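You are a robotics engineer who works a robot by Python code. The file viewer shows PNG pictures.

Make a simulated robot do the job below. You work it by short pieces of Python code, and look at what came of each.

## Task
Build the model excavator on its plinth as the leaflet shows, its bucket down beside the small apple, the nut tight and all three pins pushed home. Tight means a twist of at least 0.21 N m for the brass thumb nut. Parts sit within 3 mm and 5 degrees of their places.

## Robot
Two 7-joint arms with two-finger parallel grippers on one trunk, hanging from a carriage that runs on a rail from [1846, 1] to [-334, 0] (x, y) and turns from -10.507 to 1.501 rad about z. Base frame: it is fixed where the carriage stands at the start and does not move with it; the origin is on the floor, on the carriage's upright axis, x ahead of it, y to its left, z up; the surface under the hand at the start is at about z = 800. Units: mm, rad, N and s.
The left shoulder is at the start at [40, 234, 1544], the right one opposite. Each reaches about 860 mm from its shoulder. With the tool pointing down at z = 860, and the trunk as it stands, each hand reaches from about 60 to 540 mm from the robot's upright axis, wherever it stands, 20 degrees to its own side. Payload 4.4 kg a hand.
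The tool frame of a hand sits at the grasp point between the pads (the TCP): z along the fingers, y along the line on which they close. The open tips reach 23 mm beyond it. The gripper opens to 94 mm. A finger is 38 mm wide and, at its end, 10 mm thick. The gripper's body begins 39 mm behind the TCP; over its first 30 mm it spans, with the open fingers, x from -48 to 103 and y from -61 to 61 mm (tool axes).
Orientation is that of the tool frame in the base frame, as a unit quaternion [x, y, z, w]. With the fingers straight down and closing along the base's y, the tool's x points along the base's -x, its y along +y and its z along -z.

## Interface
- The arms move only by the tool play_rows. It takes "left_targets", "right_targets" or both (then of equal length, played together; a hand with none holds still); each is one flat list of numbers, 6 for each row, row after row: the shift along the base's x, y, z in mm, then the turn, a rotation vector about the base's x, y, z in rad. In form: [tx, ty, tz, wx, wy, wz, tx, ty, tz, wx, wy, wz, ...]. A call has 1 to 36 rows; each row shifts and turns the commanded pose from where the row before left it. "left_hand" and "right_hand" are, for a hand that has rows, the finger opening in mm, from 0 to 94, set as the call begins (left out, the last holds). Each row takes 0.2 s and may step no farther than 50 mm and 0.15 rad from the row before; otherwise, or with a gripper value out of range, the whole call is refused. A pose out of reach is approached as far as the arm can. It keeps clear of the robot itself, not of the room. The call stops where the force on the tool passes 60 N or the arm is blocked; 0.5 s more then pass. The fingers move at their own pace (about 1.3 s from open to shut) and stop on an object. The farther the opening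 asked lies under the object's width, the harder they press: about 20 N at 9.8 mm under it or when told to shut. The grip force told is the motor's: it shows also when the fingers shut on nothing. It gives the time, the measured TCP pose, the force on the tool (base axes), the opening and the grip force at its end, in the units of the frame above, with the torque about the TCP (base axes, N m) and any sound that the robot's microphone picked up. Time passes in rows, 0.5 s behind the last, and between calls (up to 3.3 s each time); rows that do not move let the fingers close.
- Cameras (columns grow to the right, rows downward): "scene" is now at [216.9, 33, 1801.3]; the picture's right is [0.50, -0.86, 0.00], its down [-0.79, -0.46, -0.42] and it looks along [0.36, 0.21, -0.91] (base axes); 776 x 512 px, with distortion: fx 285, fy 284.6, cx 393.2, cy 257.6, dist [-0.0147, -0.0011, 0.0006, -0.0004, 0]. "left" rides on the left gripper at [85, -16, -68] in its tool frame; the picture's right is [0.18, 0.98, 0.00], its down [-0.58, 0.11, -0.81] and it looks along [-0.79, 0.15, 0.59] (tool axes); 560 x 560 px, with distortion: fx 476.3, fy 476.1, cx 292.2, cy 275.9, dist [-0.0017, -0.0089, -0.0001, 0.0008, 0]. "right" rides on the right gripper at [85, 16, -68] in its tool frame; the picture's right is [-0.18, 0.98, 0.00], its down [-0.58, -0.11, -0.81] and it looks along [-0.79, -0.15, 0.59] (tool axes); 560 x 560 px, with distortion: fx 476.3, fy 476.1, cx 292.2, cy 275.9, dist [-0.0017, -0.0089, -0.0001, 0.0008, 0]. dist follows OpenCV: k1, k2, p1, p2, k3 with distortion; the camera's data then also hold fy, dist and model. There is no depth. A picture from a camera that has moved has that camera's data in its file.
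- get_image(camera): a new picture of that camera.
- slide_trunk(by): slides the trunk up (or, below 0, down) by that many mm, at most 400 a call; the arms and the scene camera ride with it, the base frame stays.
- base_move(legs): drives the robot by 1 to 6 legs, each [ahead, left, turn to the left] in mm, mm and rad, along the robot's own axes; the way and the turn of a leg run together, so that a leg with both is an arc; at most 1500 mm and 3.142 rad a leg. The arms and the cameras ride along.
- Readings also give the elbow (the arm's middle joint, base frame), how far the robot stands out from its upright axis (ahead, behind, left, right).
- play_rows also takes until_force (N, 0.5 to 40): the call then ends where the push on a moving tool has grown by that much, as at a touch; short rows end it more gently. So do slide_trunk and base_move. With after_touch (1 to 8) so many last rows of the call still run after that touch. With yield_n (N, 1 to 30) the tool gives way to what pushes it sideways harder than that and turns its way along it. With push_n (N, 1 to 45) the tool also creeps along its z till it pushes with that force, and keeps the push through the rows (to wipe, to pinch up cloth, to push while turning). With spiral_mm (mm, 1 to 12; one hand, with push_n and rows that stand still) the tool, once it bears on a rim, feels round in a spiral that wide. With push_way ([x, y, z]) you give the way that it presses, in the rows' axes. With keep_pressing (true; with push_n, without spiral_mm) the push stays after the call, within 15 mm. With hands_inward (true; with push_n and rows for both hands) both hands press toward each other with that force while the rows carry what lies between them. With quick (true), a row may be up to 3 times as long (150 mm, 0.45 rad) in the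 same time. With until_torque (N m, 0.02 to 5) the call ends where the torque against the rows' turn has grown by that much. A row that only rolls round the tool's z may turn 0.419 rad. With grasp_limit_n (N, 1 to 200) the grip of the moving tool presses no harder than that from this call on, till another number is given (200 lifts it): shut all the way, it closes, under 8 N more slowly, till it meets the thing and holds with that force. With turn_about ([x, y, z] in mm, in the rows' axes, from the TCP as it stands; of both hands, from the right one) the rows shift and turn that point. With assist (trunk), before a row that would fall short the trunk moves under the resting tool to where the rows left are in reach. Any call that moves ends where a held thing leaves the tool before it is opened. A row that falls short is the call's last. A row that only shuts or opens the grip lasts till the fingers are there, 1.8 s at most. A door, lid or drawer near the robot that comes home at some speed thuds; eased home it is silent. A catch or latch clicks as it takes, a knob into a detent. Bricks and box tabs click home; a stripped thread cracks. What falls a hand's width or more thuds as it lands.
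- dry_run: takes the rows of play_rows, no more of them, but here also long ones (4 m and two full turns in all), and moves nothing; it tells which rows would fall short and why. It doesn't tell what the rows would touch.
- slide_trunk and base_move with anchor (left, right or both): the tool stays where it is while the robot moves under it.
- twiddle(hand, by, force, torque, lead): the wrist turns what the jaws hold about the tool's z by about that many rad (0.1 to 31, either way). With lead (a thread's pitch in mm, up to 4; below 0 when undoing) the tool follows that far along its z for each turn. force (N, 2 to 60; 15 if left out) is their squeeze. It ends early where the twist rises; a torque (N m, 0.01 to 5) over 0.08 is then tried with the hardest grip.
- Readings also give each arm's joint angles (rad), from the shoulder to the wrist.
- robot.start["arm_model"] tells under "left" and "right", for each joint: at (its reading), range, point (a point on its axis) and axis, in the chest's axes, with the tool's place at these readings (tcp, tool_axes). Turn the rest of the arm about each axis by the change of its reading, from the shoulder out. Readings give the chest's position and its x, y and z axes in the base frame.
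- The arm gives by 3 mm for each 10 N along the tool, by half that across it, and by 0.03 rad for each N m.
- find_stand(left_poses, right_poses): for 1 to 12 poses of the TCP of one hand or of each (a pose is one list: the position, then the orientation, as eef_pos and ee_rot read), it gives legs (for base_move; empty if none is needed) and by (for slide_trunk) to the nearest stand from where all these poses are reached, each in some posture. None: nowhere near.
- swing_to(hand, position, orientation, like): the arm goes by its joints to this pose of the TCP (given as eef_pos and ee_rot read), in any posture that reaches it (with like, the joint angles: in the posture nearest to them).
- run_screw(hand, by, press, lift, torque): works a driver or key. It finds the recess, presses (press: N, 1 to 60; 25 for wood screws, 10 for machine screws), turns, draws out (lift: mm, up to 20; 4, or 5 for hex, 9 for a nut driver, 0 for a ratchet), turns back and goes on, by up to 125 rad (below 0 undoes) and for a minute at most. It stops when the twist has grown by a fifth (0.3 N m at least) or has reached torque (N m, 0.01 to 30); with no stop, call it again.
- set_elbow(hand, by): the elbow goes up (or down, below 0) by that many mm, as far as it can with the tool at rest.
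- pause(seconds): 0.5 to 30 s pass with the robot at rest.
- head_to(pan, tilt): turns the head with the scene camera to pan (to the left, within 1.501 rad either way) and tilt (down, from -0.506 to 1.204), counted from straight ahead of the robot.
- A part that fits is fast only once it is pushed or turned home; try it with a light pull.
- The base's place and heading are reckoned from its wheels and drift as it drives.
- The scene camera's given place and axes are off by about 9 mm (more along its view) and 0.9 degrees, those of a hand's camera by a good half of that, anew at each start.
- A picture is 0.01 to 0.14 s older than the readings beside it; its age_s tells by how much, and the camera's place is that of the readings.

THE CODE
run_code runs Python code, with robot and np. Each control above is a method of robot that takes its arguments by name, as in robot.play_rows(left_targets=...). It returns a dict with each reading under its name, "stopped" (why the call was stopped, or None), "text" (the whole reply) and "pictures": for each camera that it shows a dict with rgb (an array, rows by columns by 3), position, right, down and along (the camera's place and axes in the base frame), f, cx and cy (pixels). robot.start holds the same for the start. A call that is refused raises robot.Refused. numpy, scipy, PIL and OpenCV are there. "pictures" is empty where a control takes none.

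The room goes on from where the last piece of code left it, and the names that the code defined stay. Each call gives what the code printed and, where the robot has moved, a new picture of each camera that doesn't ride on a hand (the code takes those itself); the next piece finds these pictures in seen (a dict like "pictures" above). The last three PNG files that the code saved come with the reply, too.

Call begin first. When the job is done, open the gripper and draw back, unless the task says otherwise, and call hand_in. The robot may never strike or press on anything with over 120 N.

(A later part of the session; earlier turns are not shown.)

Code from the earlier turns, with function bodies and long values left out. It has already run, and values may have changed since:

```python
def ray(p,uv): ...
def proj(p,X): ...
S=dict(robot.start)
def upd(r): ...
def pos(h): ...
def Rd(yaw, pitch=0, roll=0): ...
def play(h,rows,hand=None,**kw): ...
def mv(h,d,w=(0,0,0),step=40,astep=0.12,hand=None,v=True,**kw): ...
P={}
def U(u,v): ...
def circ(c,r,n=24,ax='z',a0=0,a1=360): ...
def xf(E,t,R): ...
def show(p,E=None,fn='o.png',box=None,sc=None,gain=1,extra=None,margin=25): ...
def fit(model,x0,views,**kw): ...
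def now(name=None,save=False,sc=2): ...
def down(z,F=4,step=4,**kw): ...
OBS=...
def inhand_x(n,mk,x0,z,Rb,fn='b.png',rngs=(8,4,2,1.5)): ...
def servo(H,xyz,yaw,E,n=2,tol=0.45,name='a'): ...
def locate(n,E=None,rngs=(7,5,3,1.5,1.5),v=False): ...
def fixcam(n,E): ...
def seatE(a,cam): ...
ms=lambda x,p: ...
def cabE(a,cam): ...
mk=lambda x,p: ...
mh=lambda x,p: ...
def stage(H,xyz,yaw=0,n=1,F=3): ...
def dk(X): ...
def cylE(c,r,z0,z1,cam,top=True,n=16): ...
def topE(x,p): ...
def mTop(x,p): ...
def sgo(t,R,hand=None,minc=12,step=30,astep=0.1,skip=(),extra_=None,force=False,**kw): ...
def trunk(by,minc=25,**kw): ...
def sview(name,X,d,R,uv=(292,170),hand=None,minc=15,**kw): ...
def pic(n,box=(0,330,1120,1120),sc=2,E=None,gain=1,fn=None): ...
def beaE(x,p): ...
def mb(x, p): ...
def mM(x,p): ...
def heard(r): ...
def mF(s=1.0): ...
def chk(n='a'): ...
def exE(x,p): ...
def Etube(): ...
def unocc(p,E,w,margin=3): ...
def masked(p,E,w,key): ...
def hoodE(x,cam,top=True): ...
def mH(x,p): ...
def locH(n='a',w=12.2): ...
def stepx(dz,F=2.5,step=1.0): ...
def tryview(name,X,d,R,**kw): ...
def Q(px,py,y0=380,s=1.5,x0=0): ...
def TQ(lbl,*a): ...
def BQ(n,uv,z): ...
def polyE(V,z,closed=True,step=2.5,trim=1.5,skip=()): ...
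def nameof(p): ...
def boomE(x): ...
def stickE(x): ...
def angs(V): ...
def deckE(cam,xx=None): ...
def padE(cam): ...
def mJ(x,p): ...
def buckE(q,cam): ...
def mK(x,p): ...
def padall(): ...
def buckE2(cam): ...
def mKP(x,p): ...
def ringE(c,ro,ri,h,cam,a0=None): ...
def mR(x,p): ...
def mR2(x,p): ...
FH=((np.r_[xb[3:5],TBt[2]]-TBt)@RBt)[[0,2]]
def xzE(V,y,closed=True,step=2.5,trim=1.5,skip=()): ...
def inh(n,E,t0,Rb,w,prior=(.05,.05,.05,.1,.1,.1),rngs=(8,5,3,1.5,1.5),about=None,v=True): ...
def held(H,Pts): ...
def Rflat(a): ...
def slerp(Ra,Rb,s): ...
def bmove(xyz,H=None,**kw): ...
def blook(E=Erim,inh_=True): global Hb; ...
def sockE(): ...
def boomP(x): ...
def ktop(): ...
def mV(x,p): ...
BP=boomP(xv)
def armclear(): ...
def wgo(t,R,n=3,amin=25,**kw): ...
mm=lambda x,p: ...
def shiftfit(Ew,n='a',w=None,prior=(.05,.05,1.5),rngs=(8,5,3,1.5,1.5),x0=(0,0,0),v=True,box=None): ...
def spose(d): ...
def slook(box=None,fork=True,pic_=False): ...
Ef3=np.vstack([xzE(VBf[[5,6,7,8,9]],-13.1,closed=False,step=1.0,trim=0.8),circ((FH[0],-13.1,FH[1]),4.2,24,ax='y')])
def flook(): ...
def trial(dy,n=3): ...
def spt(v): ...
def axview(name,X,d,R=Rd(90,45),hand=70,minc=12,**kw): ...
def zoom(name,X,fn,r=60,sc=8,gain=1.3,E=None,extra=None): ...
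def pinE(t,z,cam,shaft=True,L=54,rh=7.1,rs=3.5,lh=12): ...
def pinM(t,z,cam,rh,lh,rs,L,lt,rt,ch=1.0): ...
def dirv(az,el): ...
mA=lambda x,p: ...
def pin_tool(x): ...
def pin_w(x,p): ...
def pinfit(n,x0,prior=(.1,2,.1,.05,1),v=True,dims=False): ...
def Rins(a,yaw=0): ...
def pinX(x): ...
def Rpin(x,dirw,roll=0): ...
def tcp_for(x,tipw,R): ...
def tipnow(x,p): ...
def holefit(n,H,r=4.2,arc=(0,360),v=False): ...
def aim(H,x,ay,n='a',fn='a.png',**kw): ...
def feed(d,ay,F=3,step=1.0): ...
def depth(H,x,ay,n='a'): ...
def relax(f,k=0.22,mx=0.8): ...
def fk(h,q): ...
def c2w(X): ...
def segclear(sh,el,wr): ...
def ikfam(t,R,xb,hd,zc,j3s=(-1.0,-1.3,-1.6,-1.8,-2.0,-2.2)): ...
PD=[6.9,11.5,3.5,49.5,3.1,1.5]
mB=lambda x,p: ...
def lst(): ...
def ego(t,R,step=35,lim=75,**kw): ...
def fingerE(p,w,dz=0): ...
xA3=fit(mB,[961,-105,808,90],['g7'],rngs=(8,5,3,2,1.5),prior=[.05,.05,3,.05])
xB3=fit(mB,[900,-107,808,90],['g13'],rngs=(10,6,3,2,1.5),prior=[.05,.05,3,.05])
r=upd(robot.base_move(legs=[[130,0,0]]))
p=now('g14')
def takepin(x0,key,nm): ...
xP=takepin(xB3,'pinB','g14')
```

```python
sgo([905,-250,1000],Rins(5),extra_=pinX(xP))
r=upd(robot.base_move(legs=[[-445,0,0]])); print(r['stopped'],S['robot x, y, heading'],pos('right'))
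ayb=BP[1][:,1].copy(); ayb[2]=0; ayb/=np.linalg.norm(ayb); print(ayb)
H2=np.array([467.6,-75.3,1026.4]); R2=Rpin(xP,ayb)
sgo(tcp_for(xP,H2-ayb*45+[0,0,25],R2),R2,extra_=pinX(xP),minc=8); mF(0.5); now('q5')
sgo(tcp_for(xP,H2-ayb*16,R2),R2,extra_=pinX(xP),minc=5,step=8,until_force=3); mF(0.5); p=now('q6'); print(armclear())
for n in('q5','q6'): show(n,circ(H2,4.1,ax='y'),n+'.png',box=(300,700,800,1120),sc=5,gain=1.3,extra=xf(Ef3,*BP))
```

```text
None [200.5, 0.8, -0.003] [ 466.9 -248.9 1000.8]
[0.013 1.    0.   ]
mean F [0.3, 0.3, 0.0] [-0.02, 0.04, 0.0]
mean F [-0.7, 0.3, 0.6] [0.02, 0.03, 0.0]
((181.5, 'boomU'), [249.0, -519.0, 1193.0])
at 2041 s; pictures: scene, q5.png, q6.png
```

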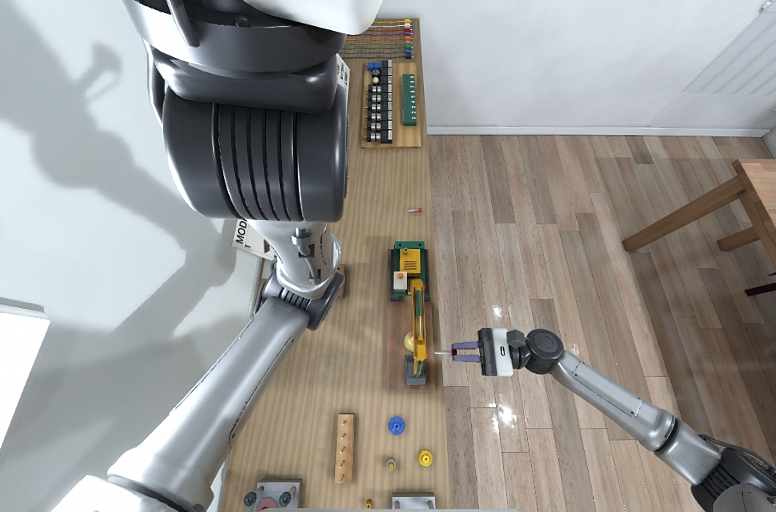

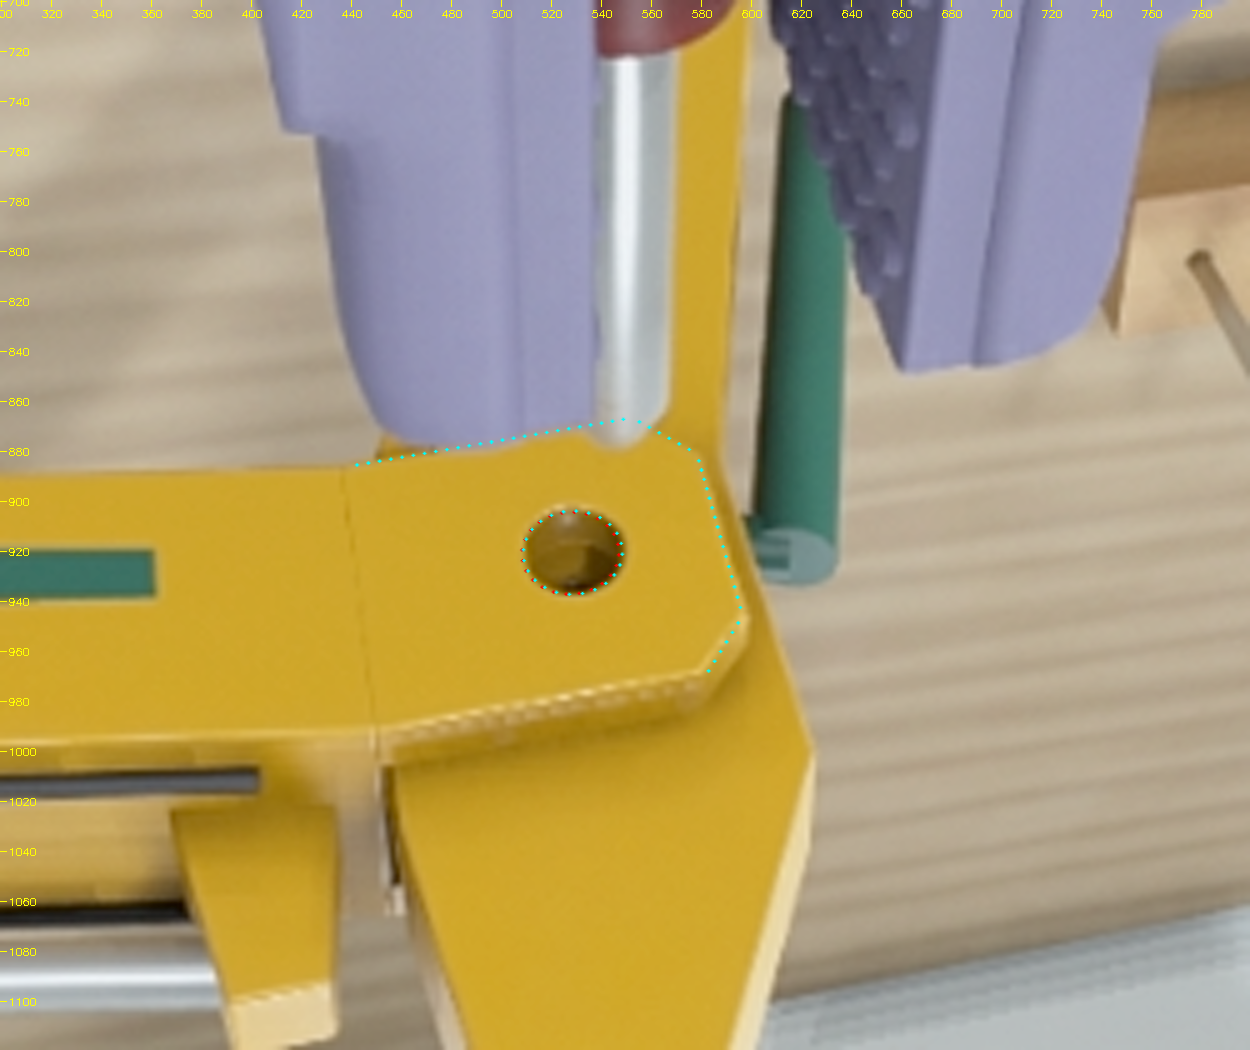

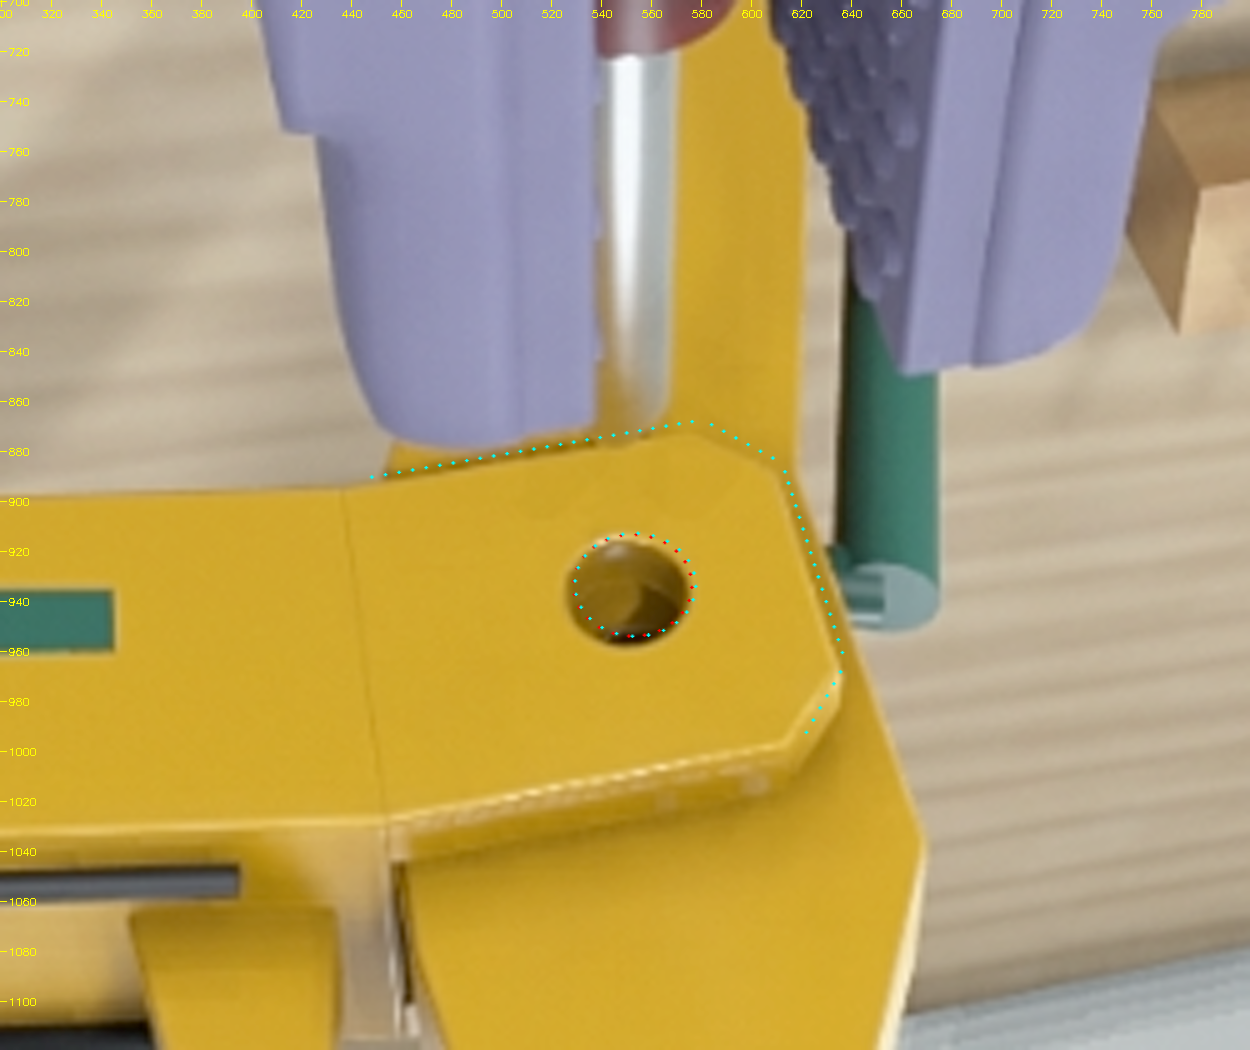

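```python
def forkaim(n='a',fn='a.png',x0=(0,0,0),xP_=None,pr=.15):
    p=now(n); x=xP if xP_ is None else xP_; Ew=xf(Ef3,*BP); t,z=pin_w(x,p)
    # leave out edge points hidden by the pin
    uv=proj(p,Ew[:,:3]+x0); a,b=proj(p,np.array([t,t+PD[3]*z])); s_=np.clip(((uv-a)@(b-a))/((b-a)@(b-a)),0,1); dd=np.linalg.norm(uv-a-s_[:,None]*(b-a),axis=1)
    dF,EF=shiftfit(Ew[dd>13],n=n,x0=x0,prior=(.05,pr,.05),rngs=(6,4,2,1.5),v=False)
    Hh=BP[0]+BP[1]@np.array([FH[0],-13.1,FH[1]])+dF; tip,z=tipnow(x,p); d=Hh-tip; s=d@ayb; lat=d-s*ayb
    print('  fork shift',dF.round(2),'hole',Hh.round(1),'ahead %.1f'%s,'lateral',lat.round(2),'tcp',p['tp'].round(1))
    if fn: show(n,EF,fn,box=(400,700,700,1060),sc=6,gain=1.2,extra=pinM(t,z,p['position'],*PD))
    return s,lat,dF
s,lat,dF=forkaim(fn=None)
r=mv('right',lat+ayb*(s-4),step=3,until_force=3,v=False); heard(r); mF(0.5); s,lat,dF=forkaim()
```

```text
fork shift [ 1.41 -8.92  6.8 ] hole [ 468.8  -83.8 1032.9] ahead 7.9 lateral [ 0.11 -0.    6.18] tcp [ 467.7 -153.6 1041.3]
   ran [] F [0.2, 0.2, -0.2] T [0.02, 0.01, -0.03] pos [ 467.5 -149.9 1047.8] w 13.0
mean F [-0.8, -1.1, 0.5] [0.0, 0.02, 0.02]
  fork shift [ 0.27 -1.74  2.44] hole [ 467.6  -76.6 1028.5] ahead 11.4 lateral [-0.6   0.01 -4.47] tcp [ 467.3 -149.8 1047.5]
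at 2044 s; pictures: scene, a.png
```

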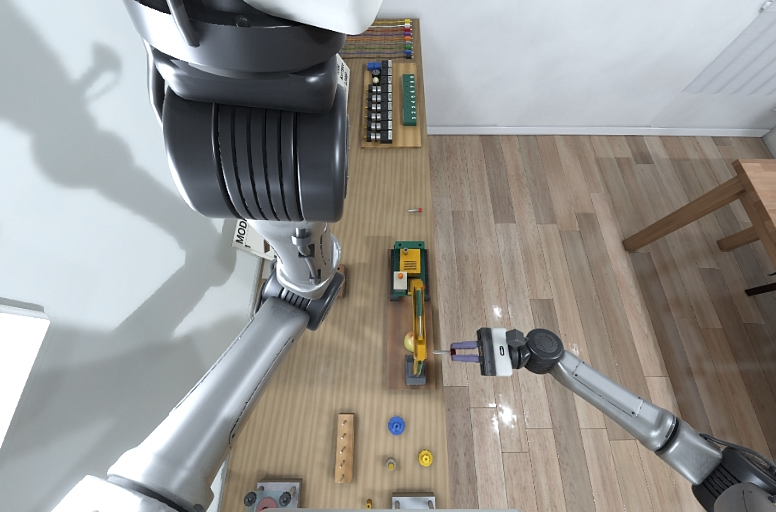

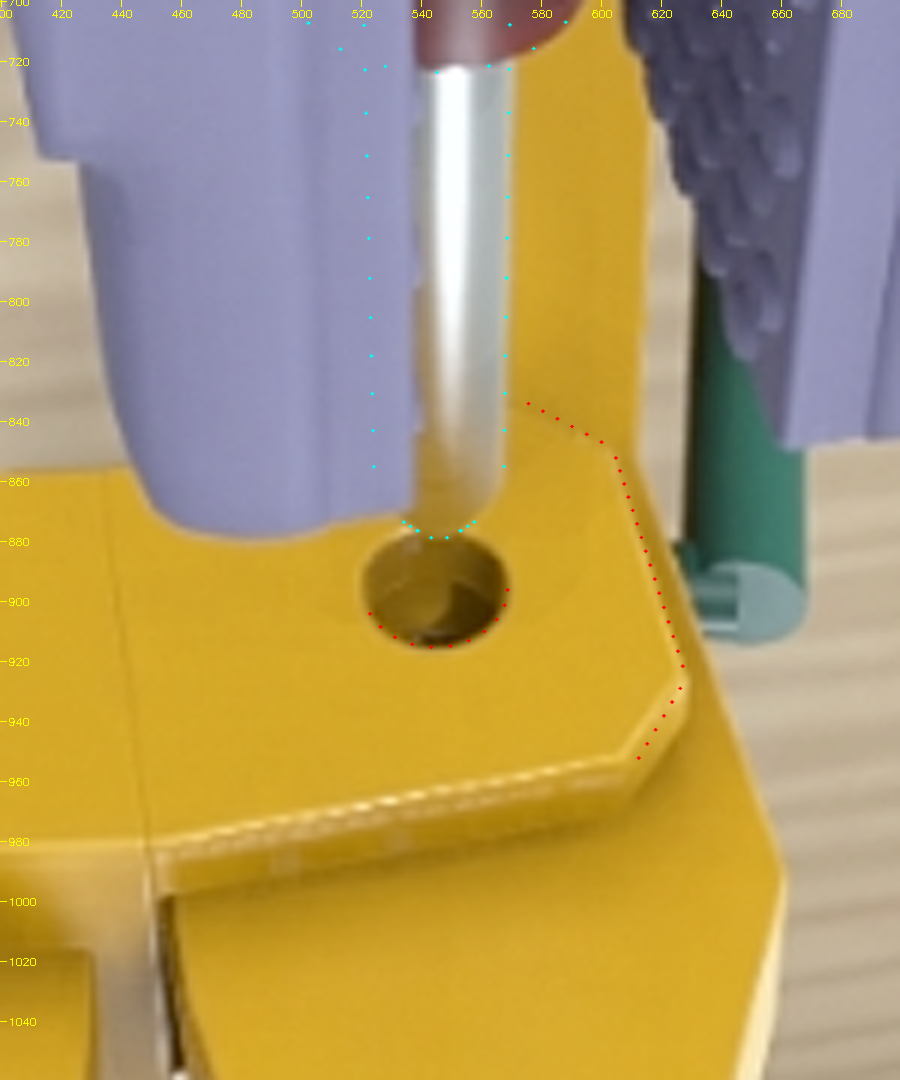

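```python
def holexy(n,H,r=4.2,arc=(0,360)):
    p=P[n]; E0=circ(H,r,n=32,ax='y',a0=arc[0],a1=arc[1]); E0=E0[unocc(p,E0,S['right_grip_width'])]
    d=fit(lambda x,p:E0+np.array([x[0],x[1],0,0,0,0]),[0,0],[n],rngs=(5,3,2,1.5),prior=[.05,.05],v=False); return H+np.r_[d,0]
E0=circ(H2,4.2,n=32,ax='y'); d=fit(lambda x,p:E0+np.array([x[0],0,x[1],0,0,0]),[0,0],['h1'],rngs=(5,3,2,1.5),prior=[.05,.05]); print('h1',H2+[d[0],0,d[1]])
P['q7']=P['a']
sgo(tcp_for(xP,H2-ayb*14+[0,0,-22],R2),R2,extra_=pinX(xP),minc=5,step=8,until_force=3); mF(0.5); now('q8')
sgo(tcp_for(xP,H2-ayb*14+[-25,0,25],R2),R2,extra_=pinX(xP),minc=5,step=8,until_force=3); mF(0.5); now('q9')
for n in('q5','q6','q7','q8','q9'): print(n,holexy(n,H2,arc=(0,360) if n!='q7' else (-20,200)).round(2))
for n in('q8','q9'): show(n,circ(H2,4.1,ax='y'),n+'.png',box=(200,600,800,1120),sc=4,gain=1.2)
```

```text
fit [ 0.759 -0.372] n 31 inl 0.68 med 0.33 
h1 [ 468.359  -75.3   1026.028]
mean F [-0.5, -0.3, 0.4] [0.01, -0.01, 0.0]
mean F [-1.4, 0.3, -0.1] [0.01, 0.02, 0.05]
q5 [ 467.26  -75.39 1026.4 ]
q6 [ 468.04  -74.48 1026.4 ]
q7 [ 467.27  -73.83 1026.4 ]
q8 [ 467.   -74.9 1026.4]
q9 [ 467.74  -75.43 1026.4 ]
at 2050 s; pictures: scene, q8.png, q9.png
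```

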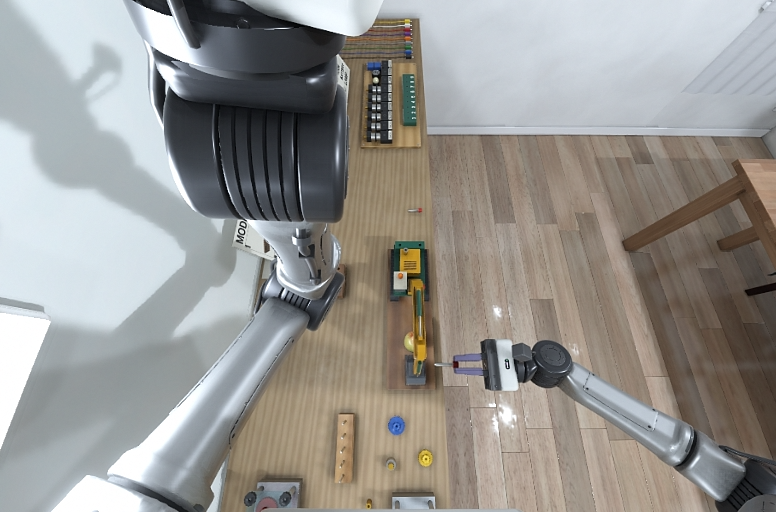

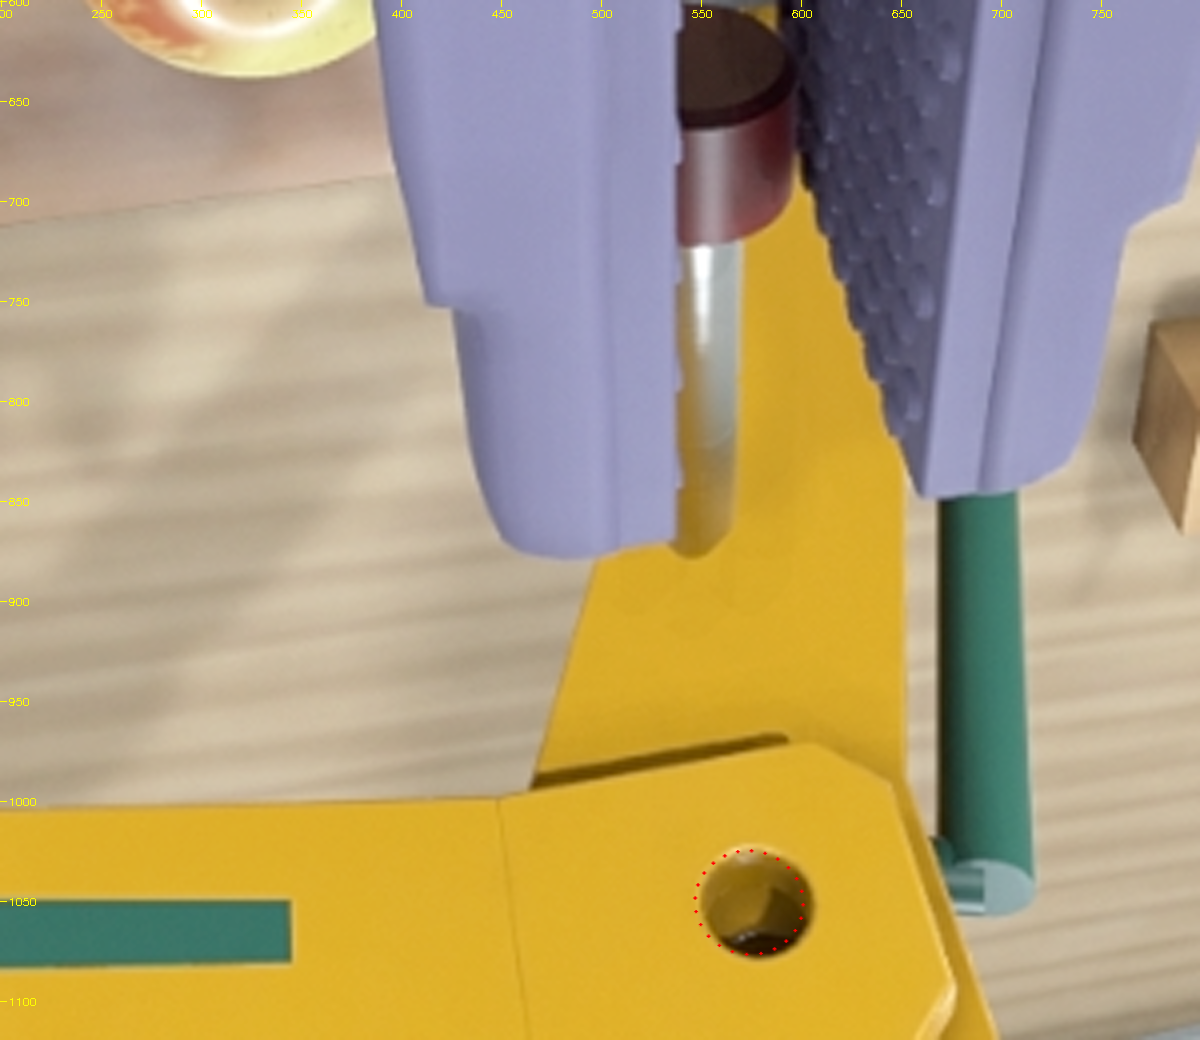

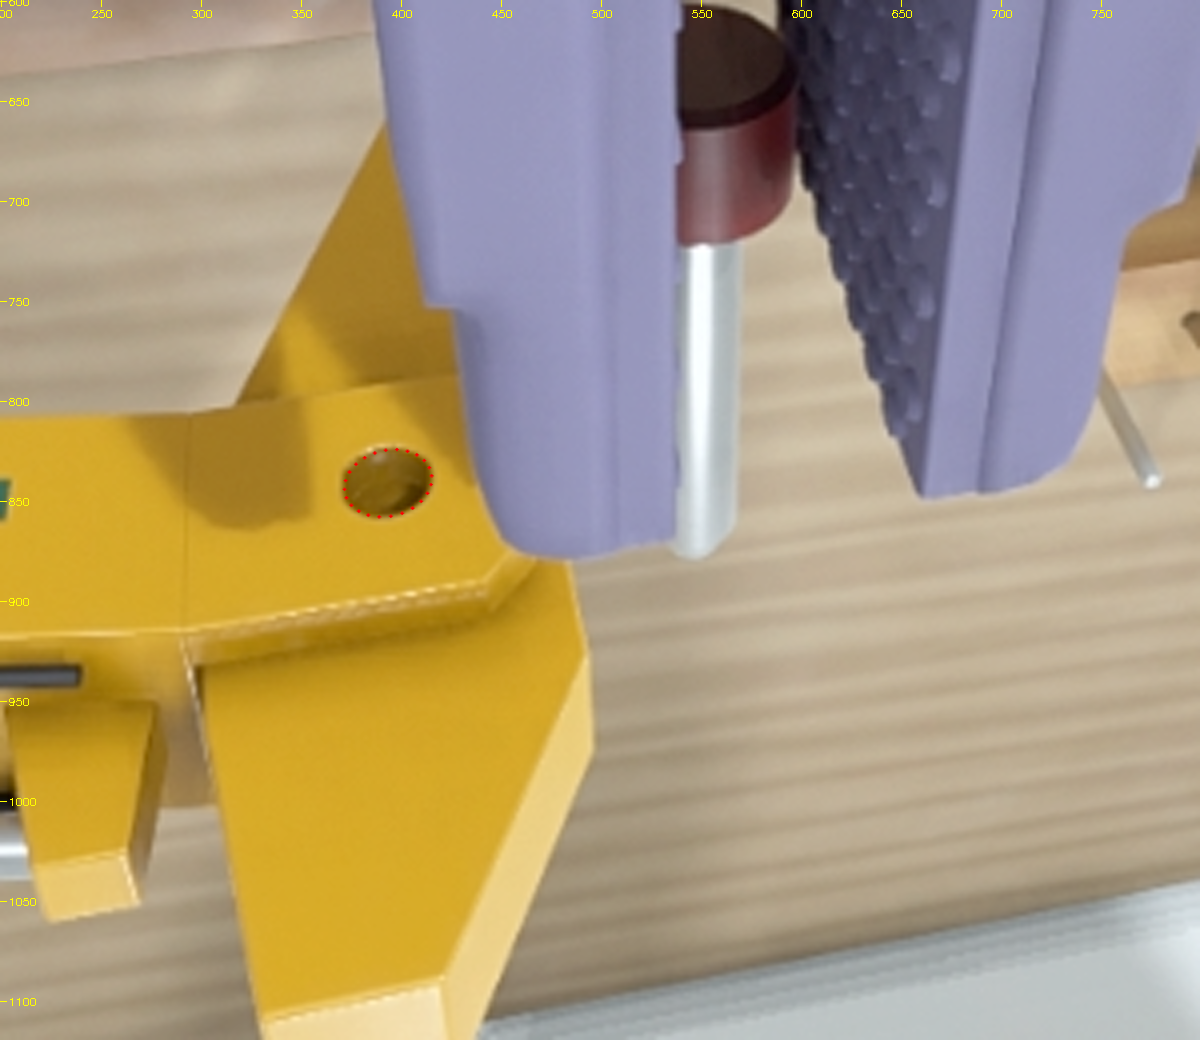

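```python
H2=np.array([467.5,-74.8,1026.3])
sgo(tcp_for(xP,H2-ayb*9,R2),R2,extra_=pinX(xP),minc=1,step=8,until_force=3); mF(0.5)
s,lat=aim(H2,xP,ayb,arc=(-20,200))
r=mv('right',lat+ayb*(s-3),step=2,until_force=3,v=False); heard(r); mF(0.5); s,lat=aim(H2,xP,ayb,arc=(0,180))
show('a',None,'b.png',box=(420,760,700,1060),sc=6,gain=1.2)
```

```text
mean F [-0.2, 0.1, -0.2] [0.0, 0.01, -0.01]
  hole [ 467.91  -74.8  1025.13] ahead 9.4 lateral [ 0.34 -0.   -1.7 ] dir err [ 0.   0.  -0.1]
   ran [] F [0.5, -1.0, 0.2] T [0.03, -0.01, 0.01] pos [ 466.5 -138.5 1040.4] w 13.0
mean F [0.0, 0.9, -0.2] [-0.01, 0.0, 0.0]
  hole [ 467.67  -74.8  1026.83] ahead 1.9 lateral [ 0.77 -0.01  0.02] dir err [ 0.2 -0.   0.1]
at 2055 s; pictures: scene, a.png, b.png
```

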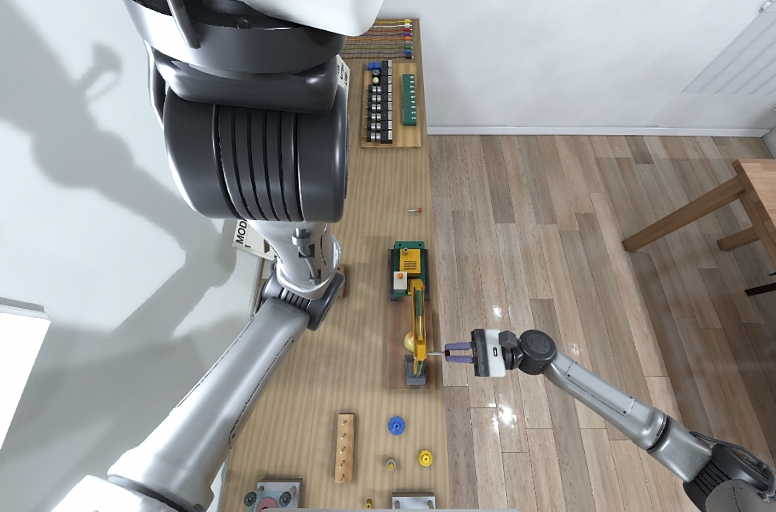

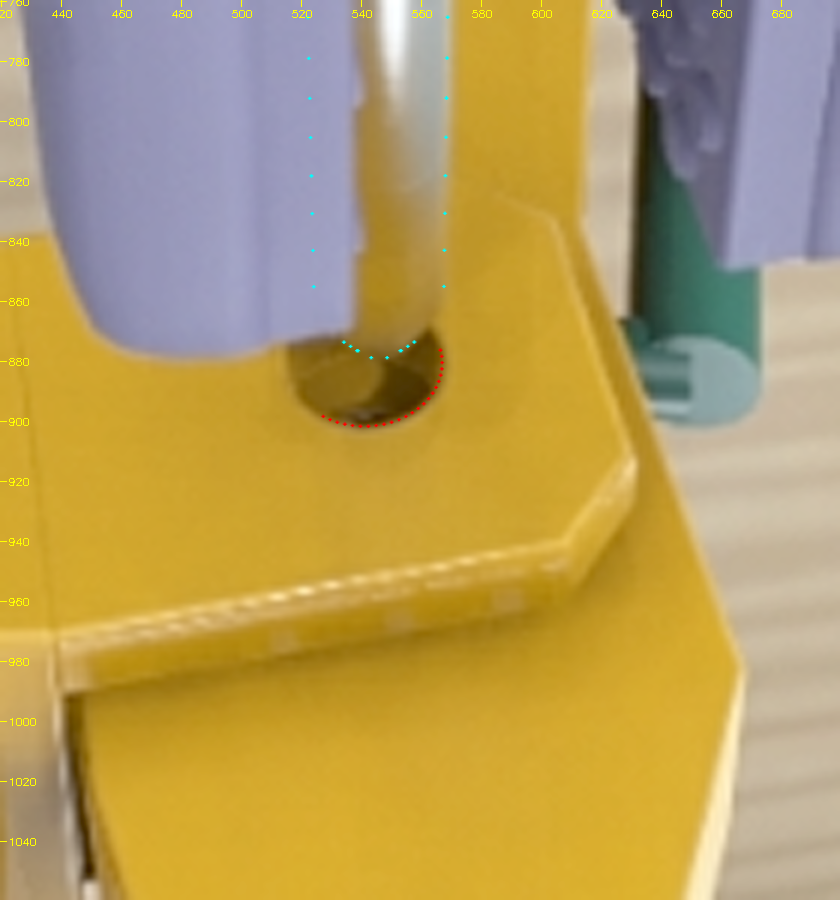

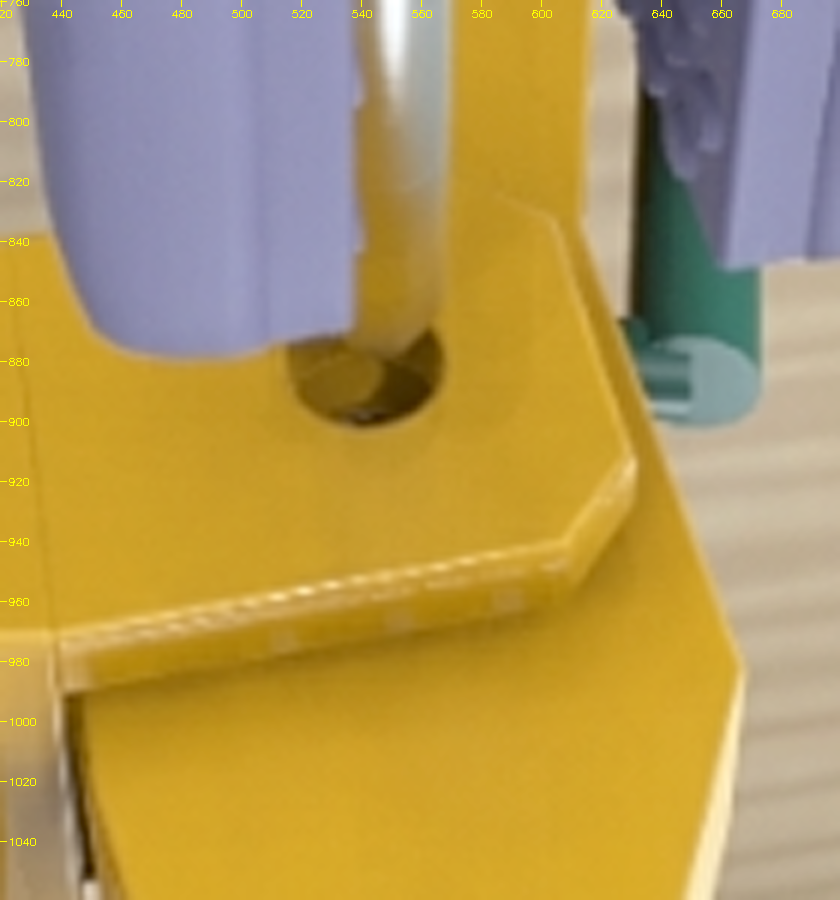

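```python
play('right',[[0.4,0,0,0,0,0]]*2)
r=feed(6.4,ayb,F=2.5,step=0.8); mF(0.6); s,lat=aim(H2,xP,ayb,arc=(30,150),fn=None)
P['t0']=P['a']; show('a',None,'a.png',box=(380,720,740,1120),sc=6,gain=1.2)
```

```text
ran [] F [0.7, -0.3, -0.8] T [0.04, 0.0, -0.02] pos [ 467.  -132.9 1040.2] w 13.0
mean F [-0.1, 0.5, 0.6] [-0.02, 0.02, 0.0]
  hole [ 466.88  -74.8  1026.47] ahead -4.0 lateral [-0.39  0.    0.62] dir err [0.1 0.  0. ]
at 2059 s; pictures: scene, a.png
```

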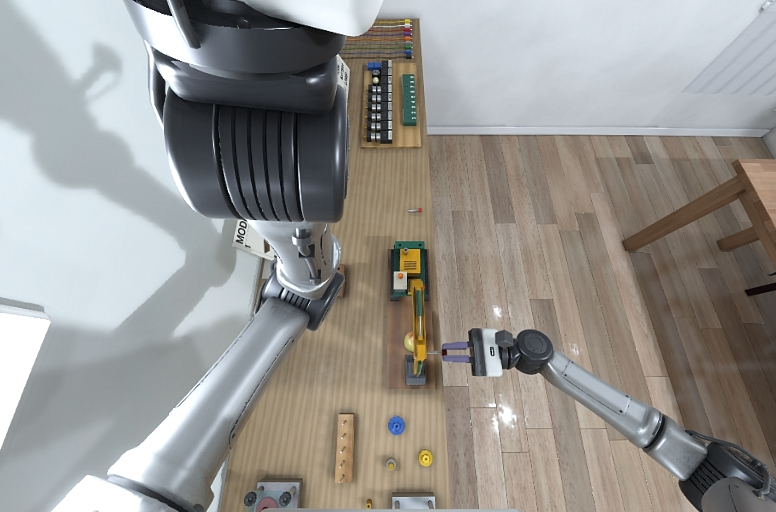

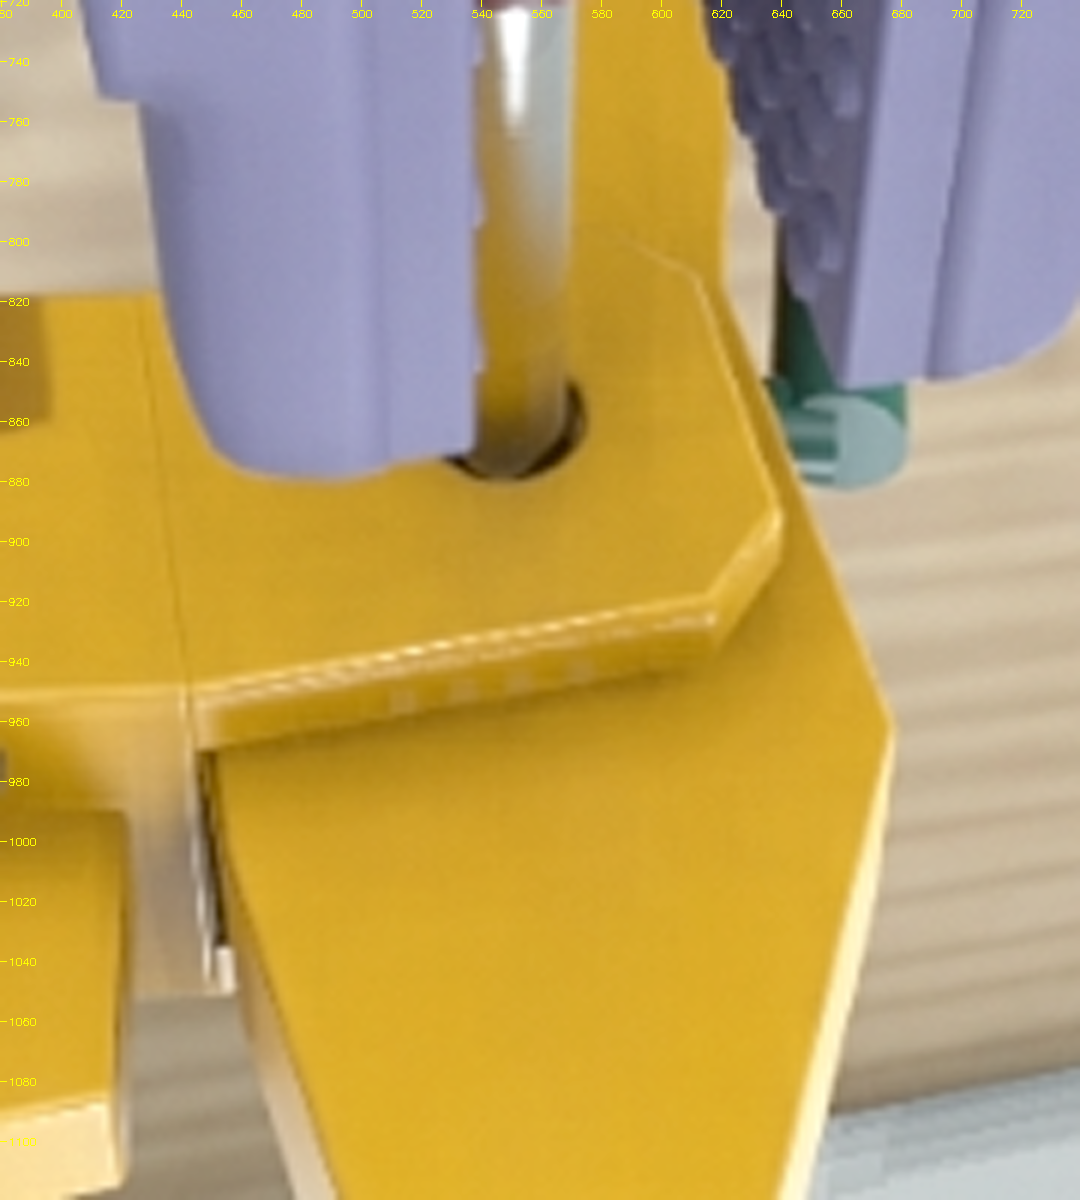

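```python
play('right',[list(ayb*0.3)+[0,0,0]]*2)
r=play('right',[[0.25,0,0.55,0,0,0]]*8,until_force=3.5); heard(r); mF(0.8); p=now('t1'); print(p['tp']-P['t0']['tp'])
show('t1',None,'a.png',box=(380,720,740,1120),sc=6,gain=1.2)
```

```text
ran [] F [0.4, -0.4, -0.8] T [-0.06, 0.01, 0.02] pos [ 469.1 -129.9 1045.4] w 12.7
mean F [0.8, -0.4, -1.4] [-0.02, -0.02, 0.02]
[2.867 1.755 5.183]
at 2063 s; pictures: scene, a.png
```

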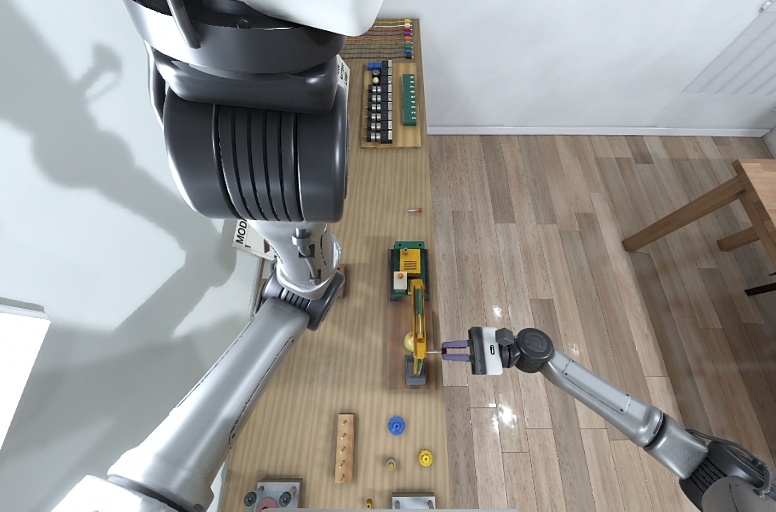

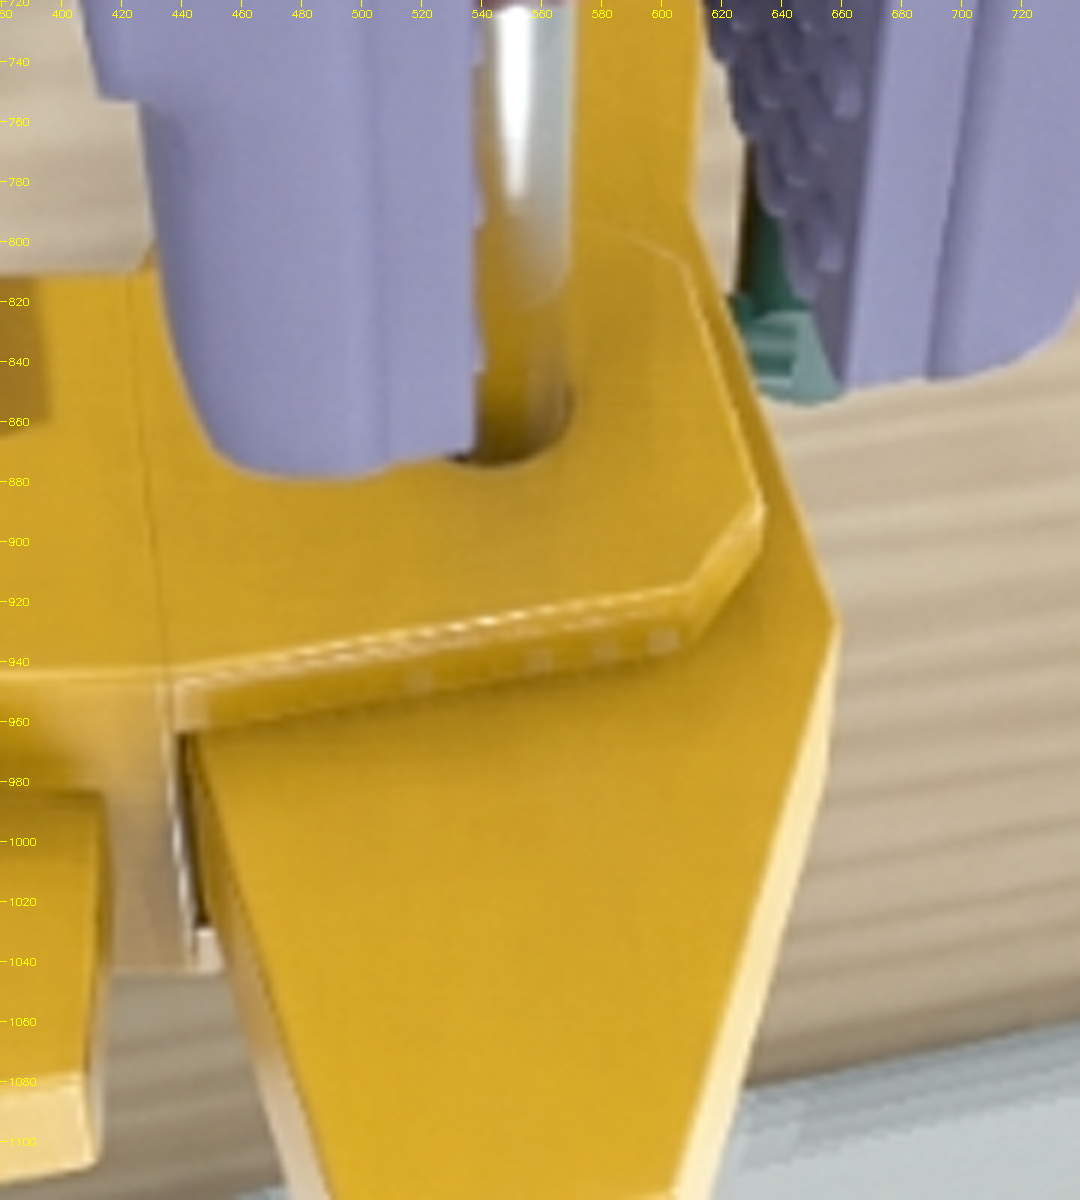

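```python
def bpy(p,uv,y):
    v=ray(p,U(*uv))[0]; return p['position']+v*(y-p['position'][1])/v[1]
for n,sc_,fc in(('t0',(677,961),(640,892)),('t1',(659.5,927),(634,889))):
    p=P[n]; a=bpy(p,sc_,-69.4); b=bpy(p,fc,-74.8); print(n,'stick corner',a.round(1),'fork corner',b.round(1),'diff',(a-b).round(2),'tip',tipnow(xP,p)[0].round(1))
```

```text
t0 stick corner [ 451.   -69.4 1045.1] fork corner [ 454.4  -74.8 1035.9] diff [-3.36  5.4   9.13] tip [ 467.3  -70.8 1025.9]
t1 stick corner [ 455.3  -69.4 1045.5] fork corner [ 458.5  -74.8 1042. ] diff [-3.22  5.4   3.51] tip [ 470.1  -69.  1031.2]
at 2063 s; pictures: none, as the robot has not moved
```

```python
r=play('right',[[-0.25,0,-0.4,0,0,0]]*4); heard(r); mF(0.8); p=now('t2'); print(p['tp']-P['t0']['tp'])
show('t2',None,'a.png',box=(380,720,740,1120),sc=6,gain=1.2)
```

```text
ran [] F [-0.2, -0.3, -0.5] T [0.03, -0.03, -0.06] pos [ 467.4 -131.4 1041.7] w 12.7
mean F [-0.2, 0.4, -0.4] [-0.01, 0.0, 0.02]
[1.288 0.828 2.289]
at 2065 s; pictures: scene, a.png
```

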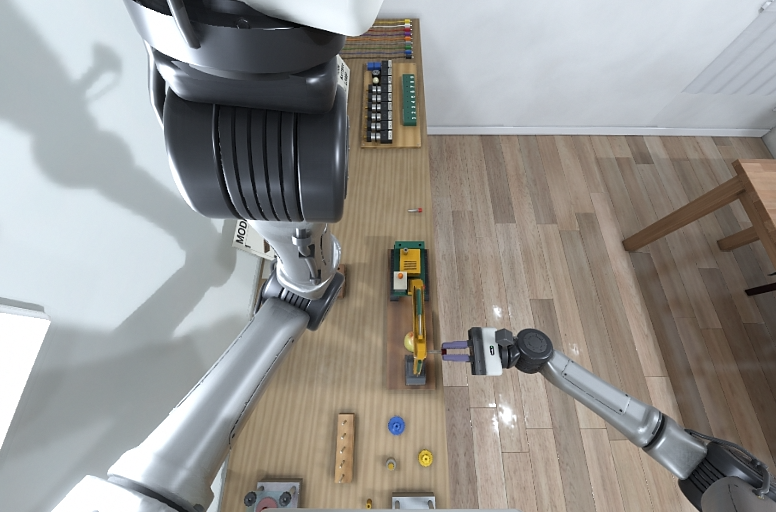

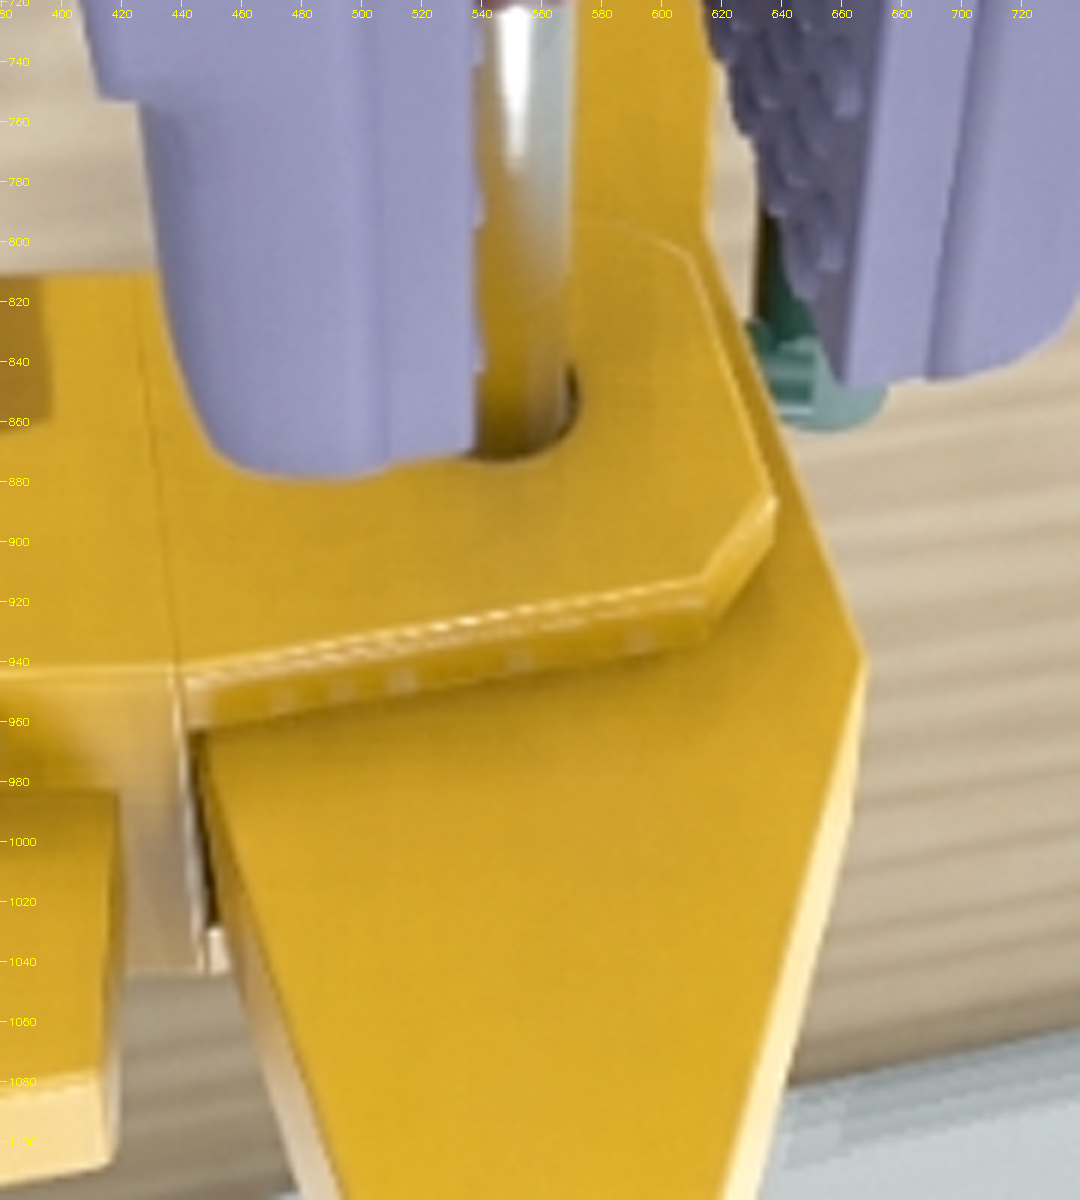

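```python
r=feed(6,ayb,F=2.5,step=0.75); f=mF(0.8); p=now('t3'); print(p['tp']-P['t0']['tp'])
show('t3',None,'a.png',box=(380,680,740,1080),sc=6,gain=1.2,extra=circ(H2+[2,0,3],4.2,ax='y'))
```

```text
ran [] F [-0.5, -0.4, -0.6] T [-0.03, 0.0, -0.01] pos [ 468.4 -124.7 1042.6] w 12.7
mean F [-0.4, 0.1, 0.1] [-0.04, 0.0, 0.02]
[1.532 7.007 2.642]
at 2069 s; pictures: scene, a.png
```

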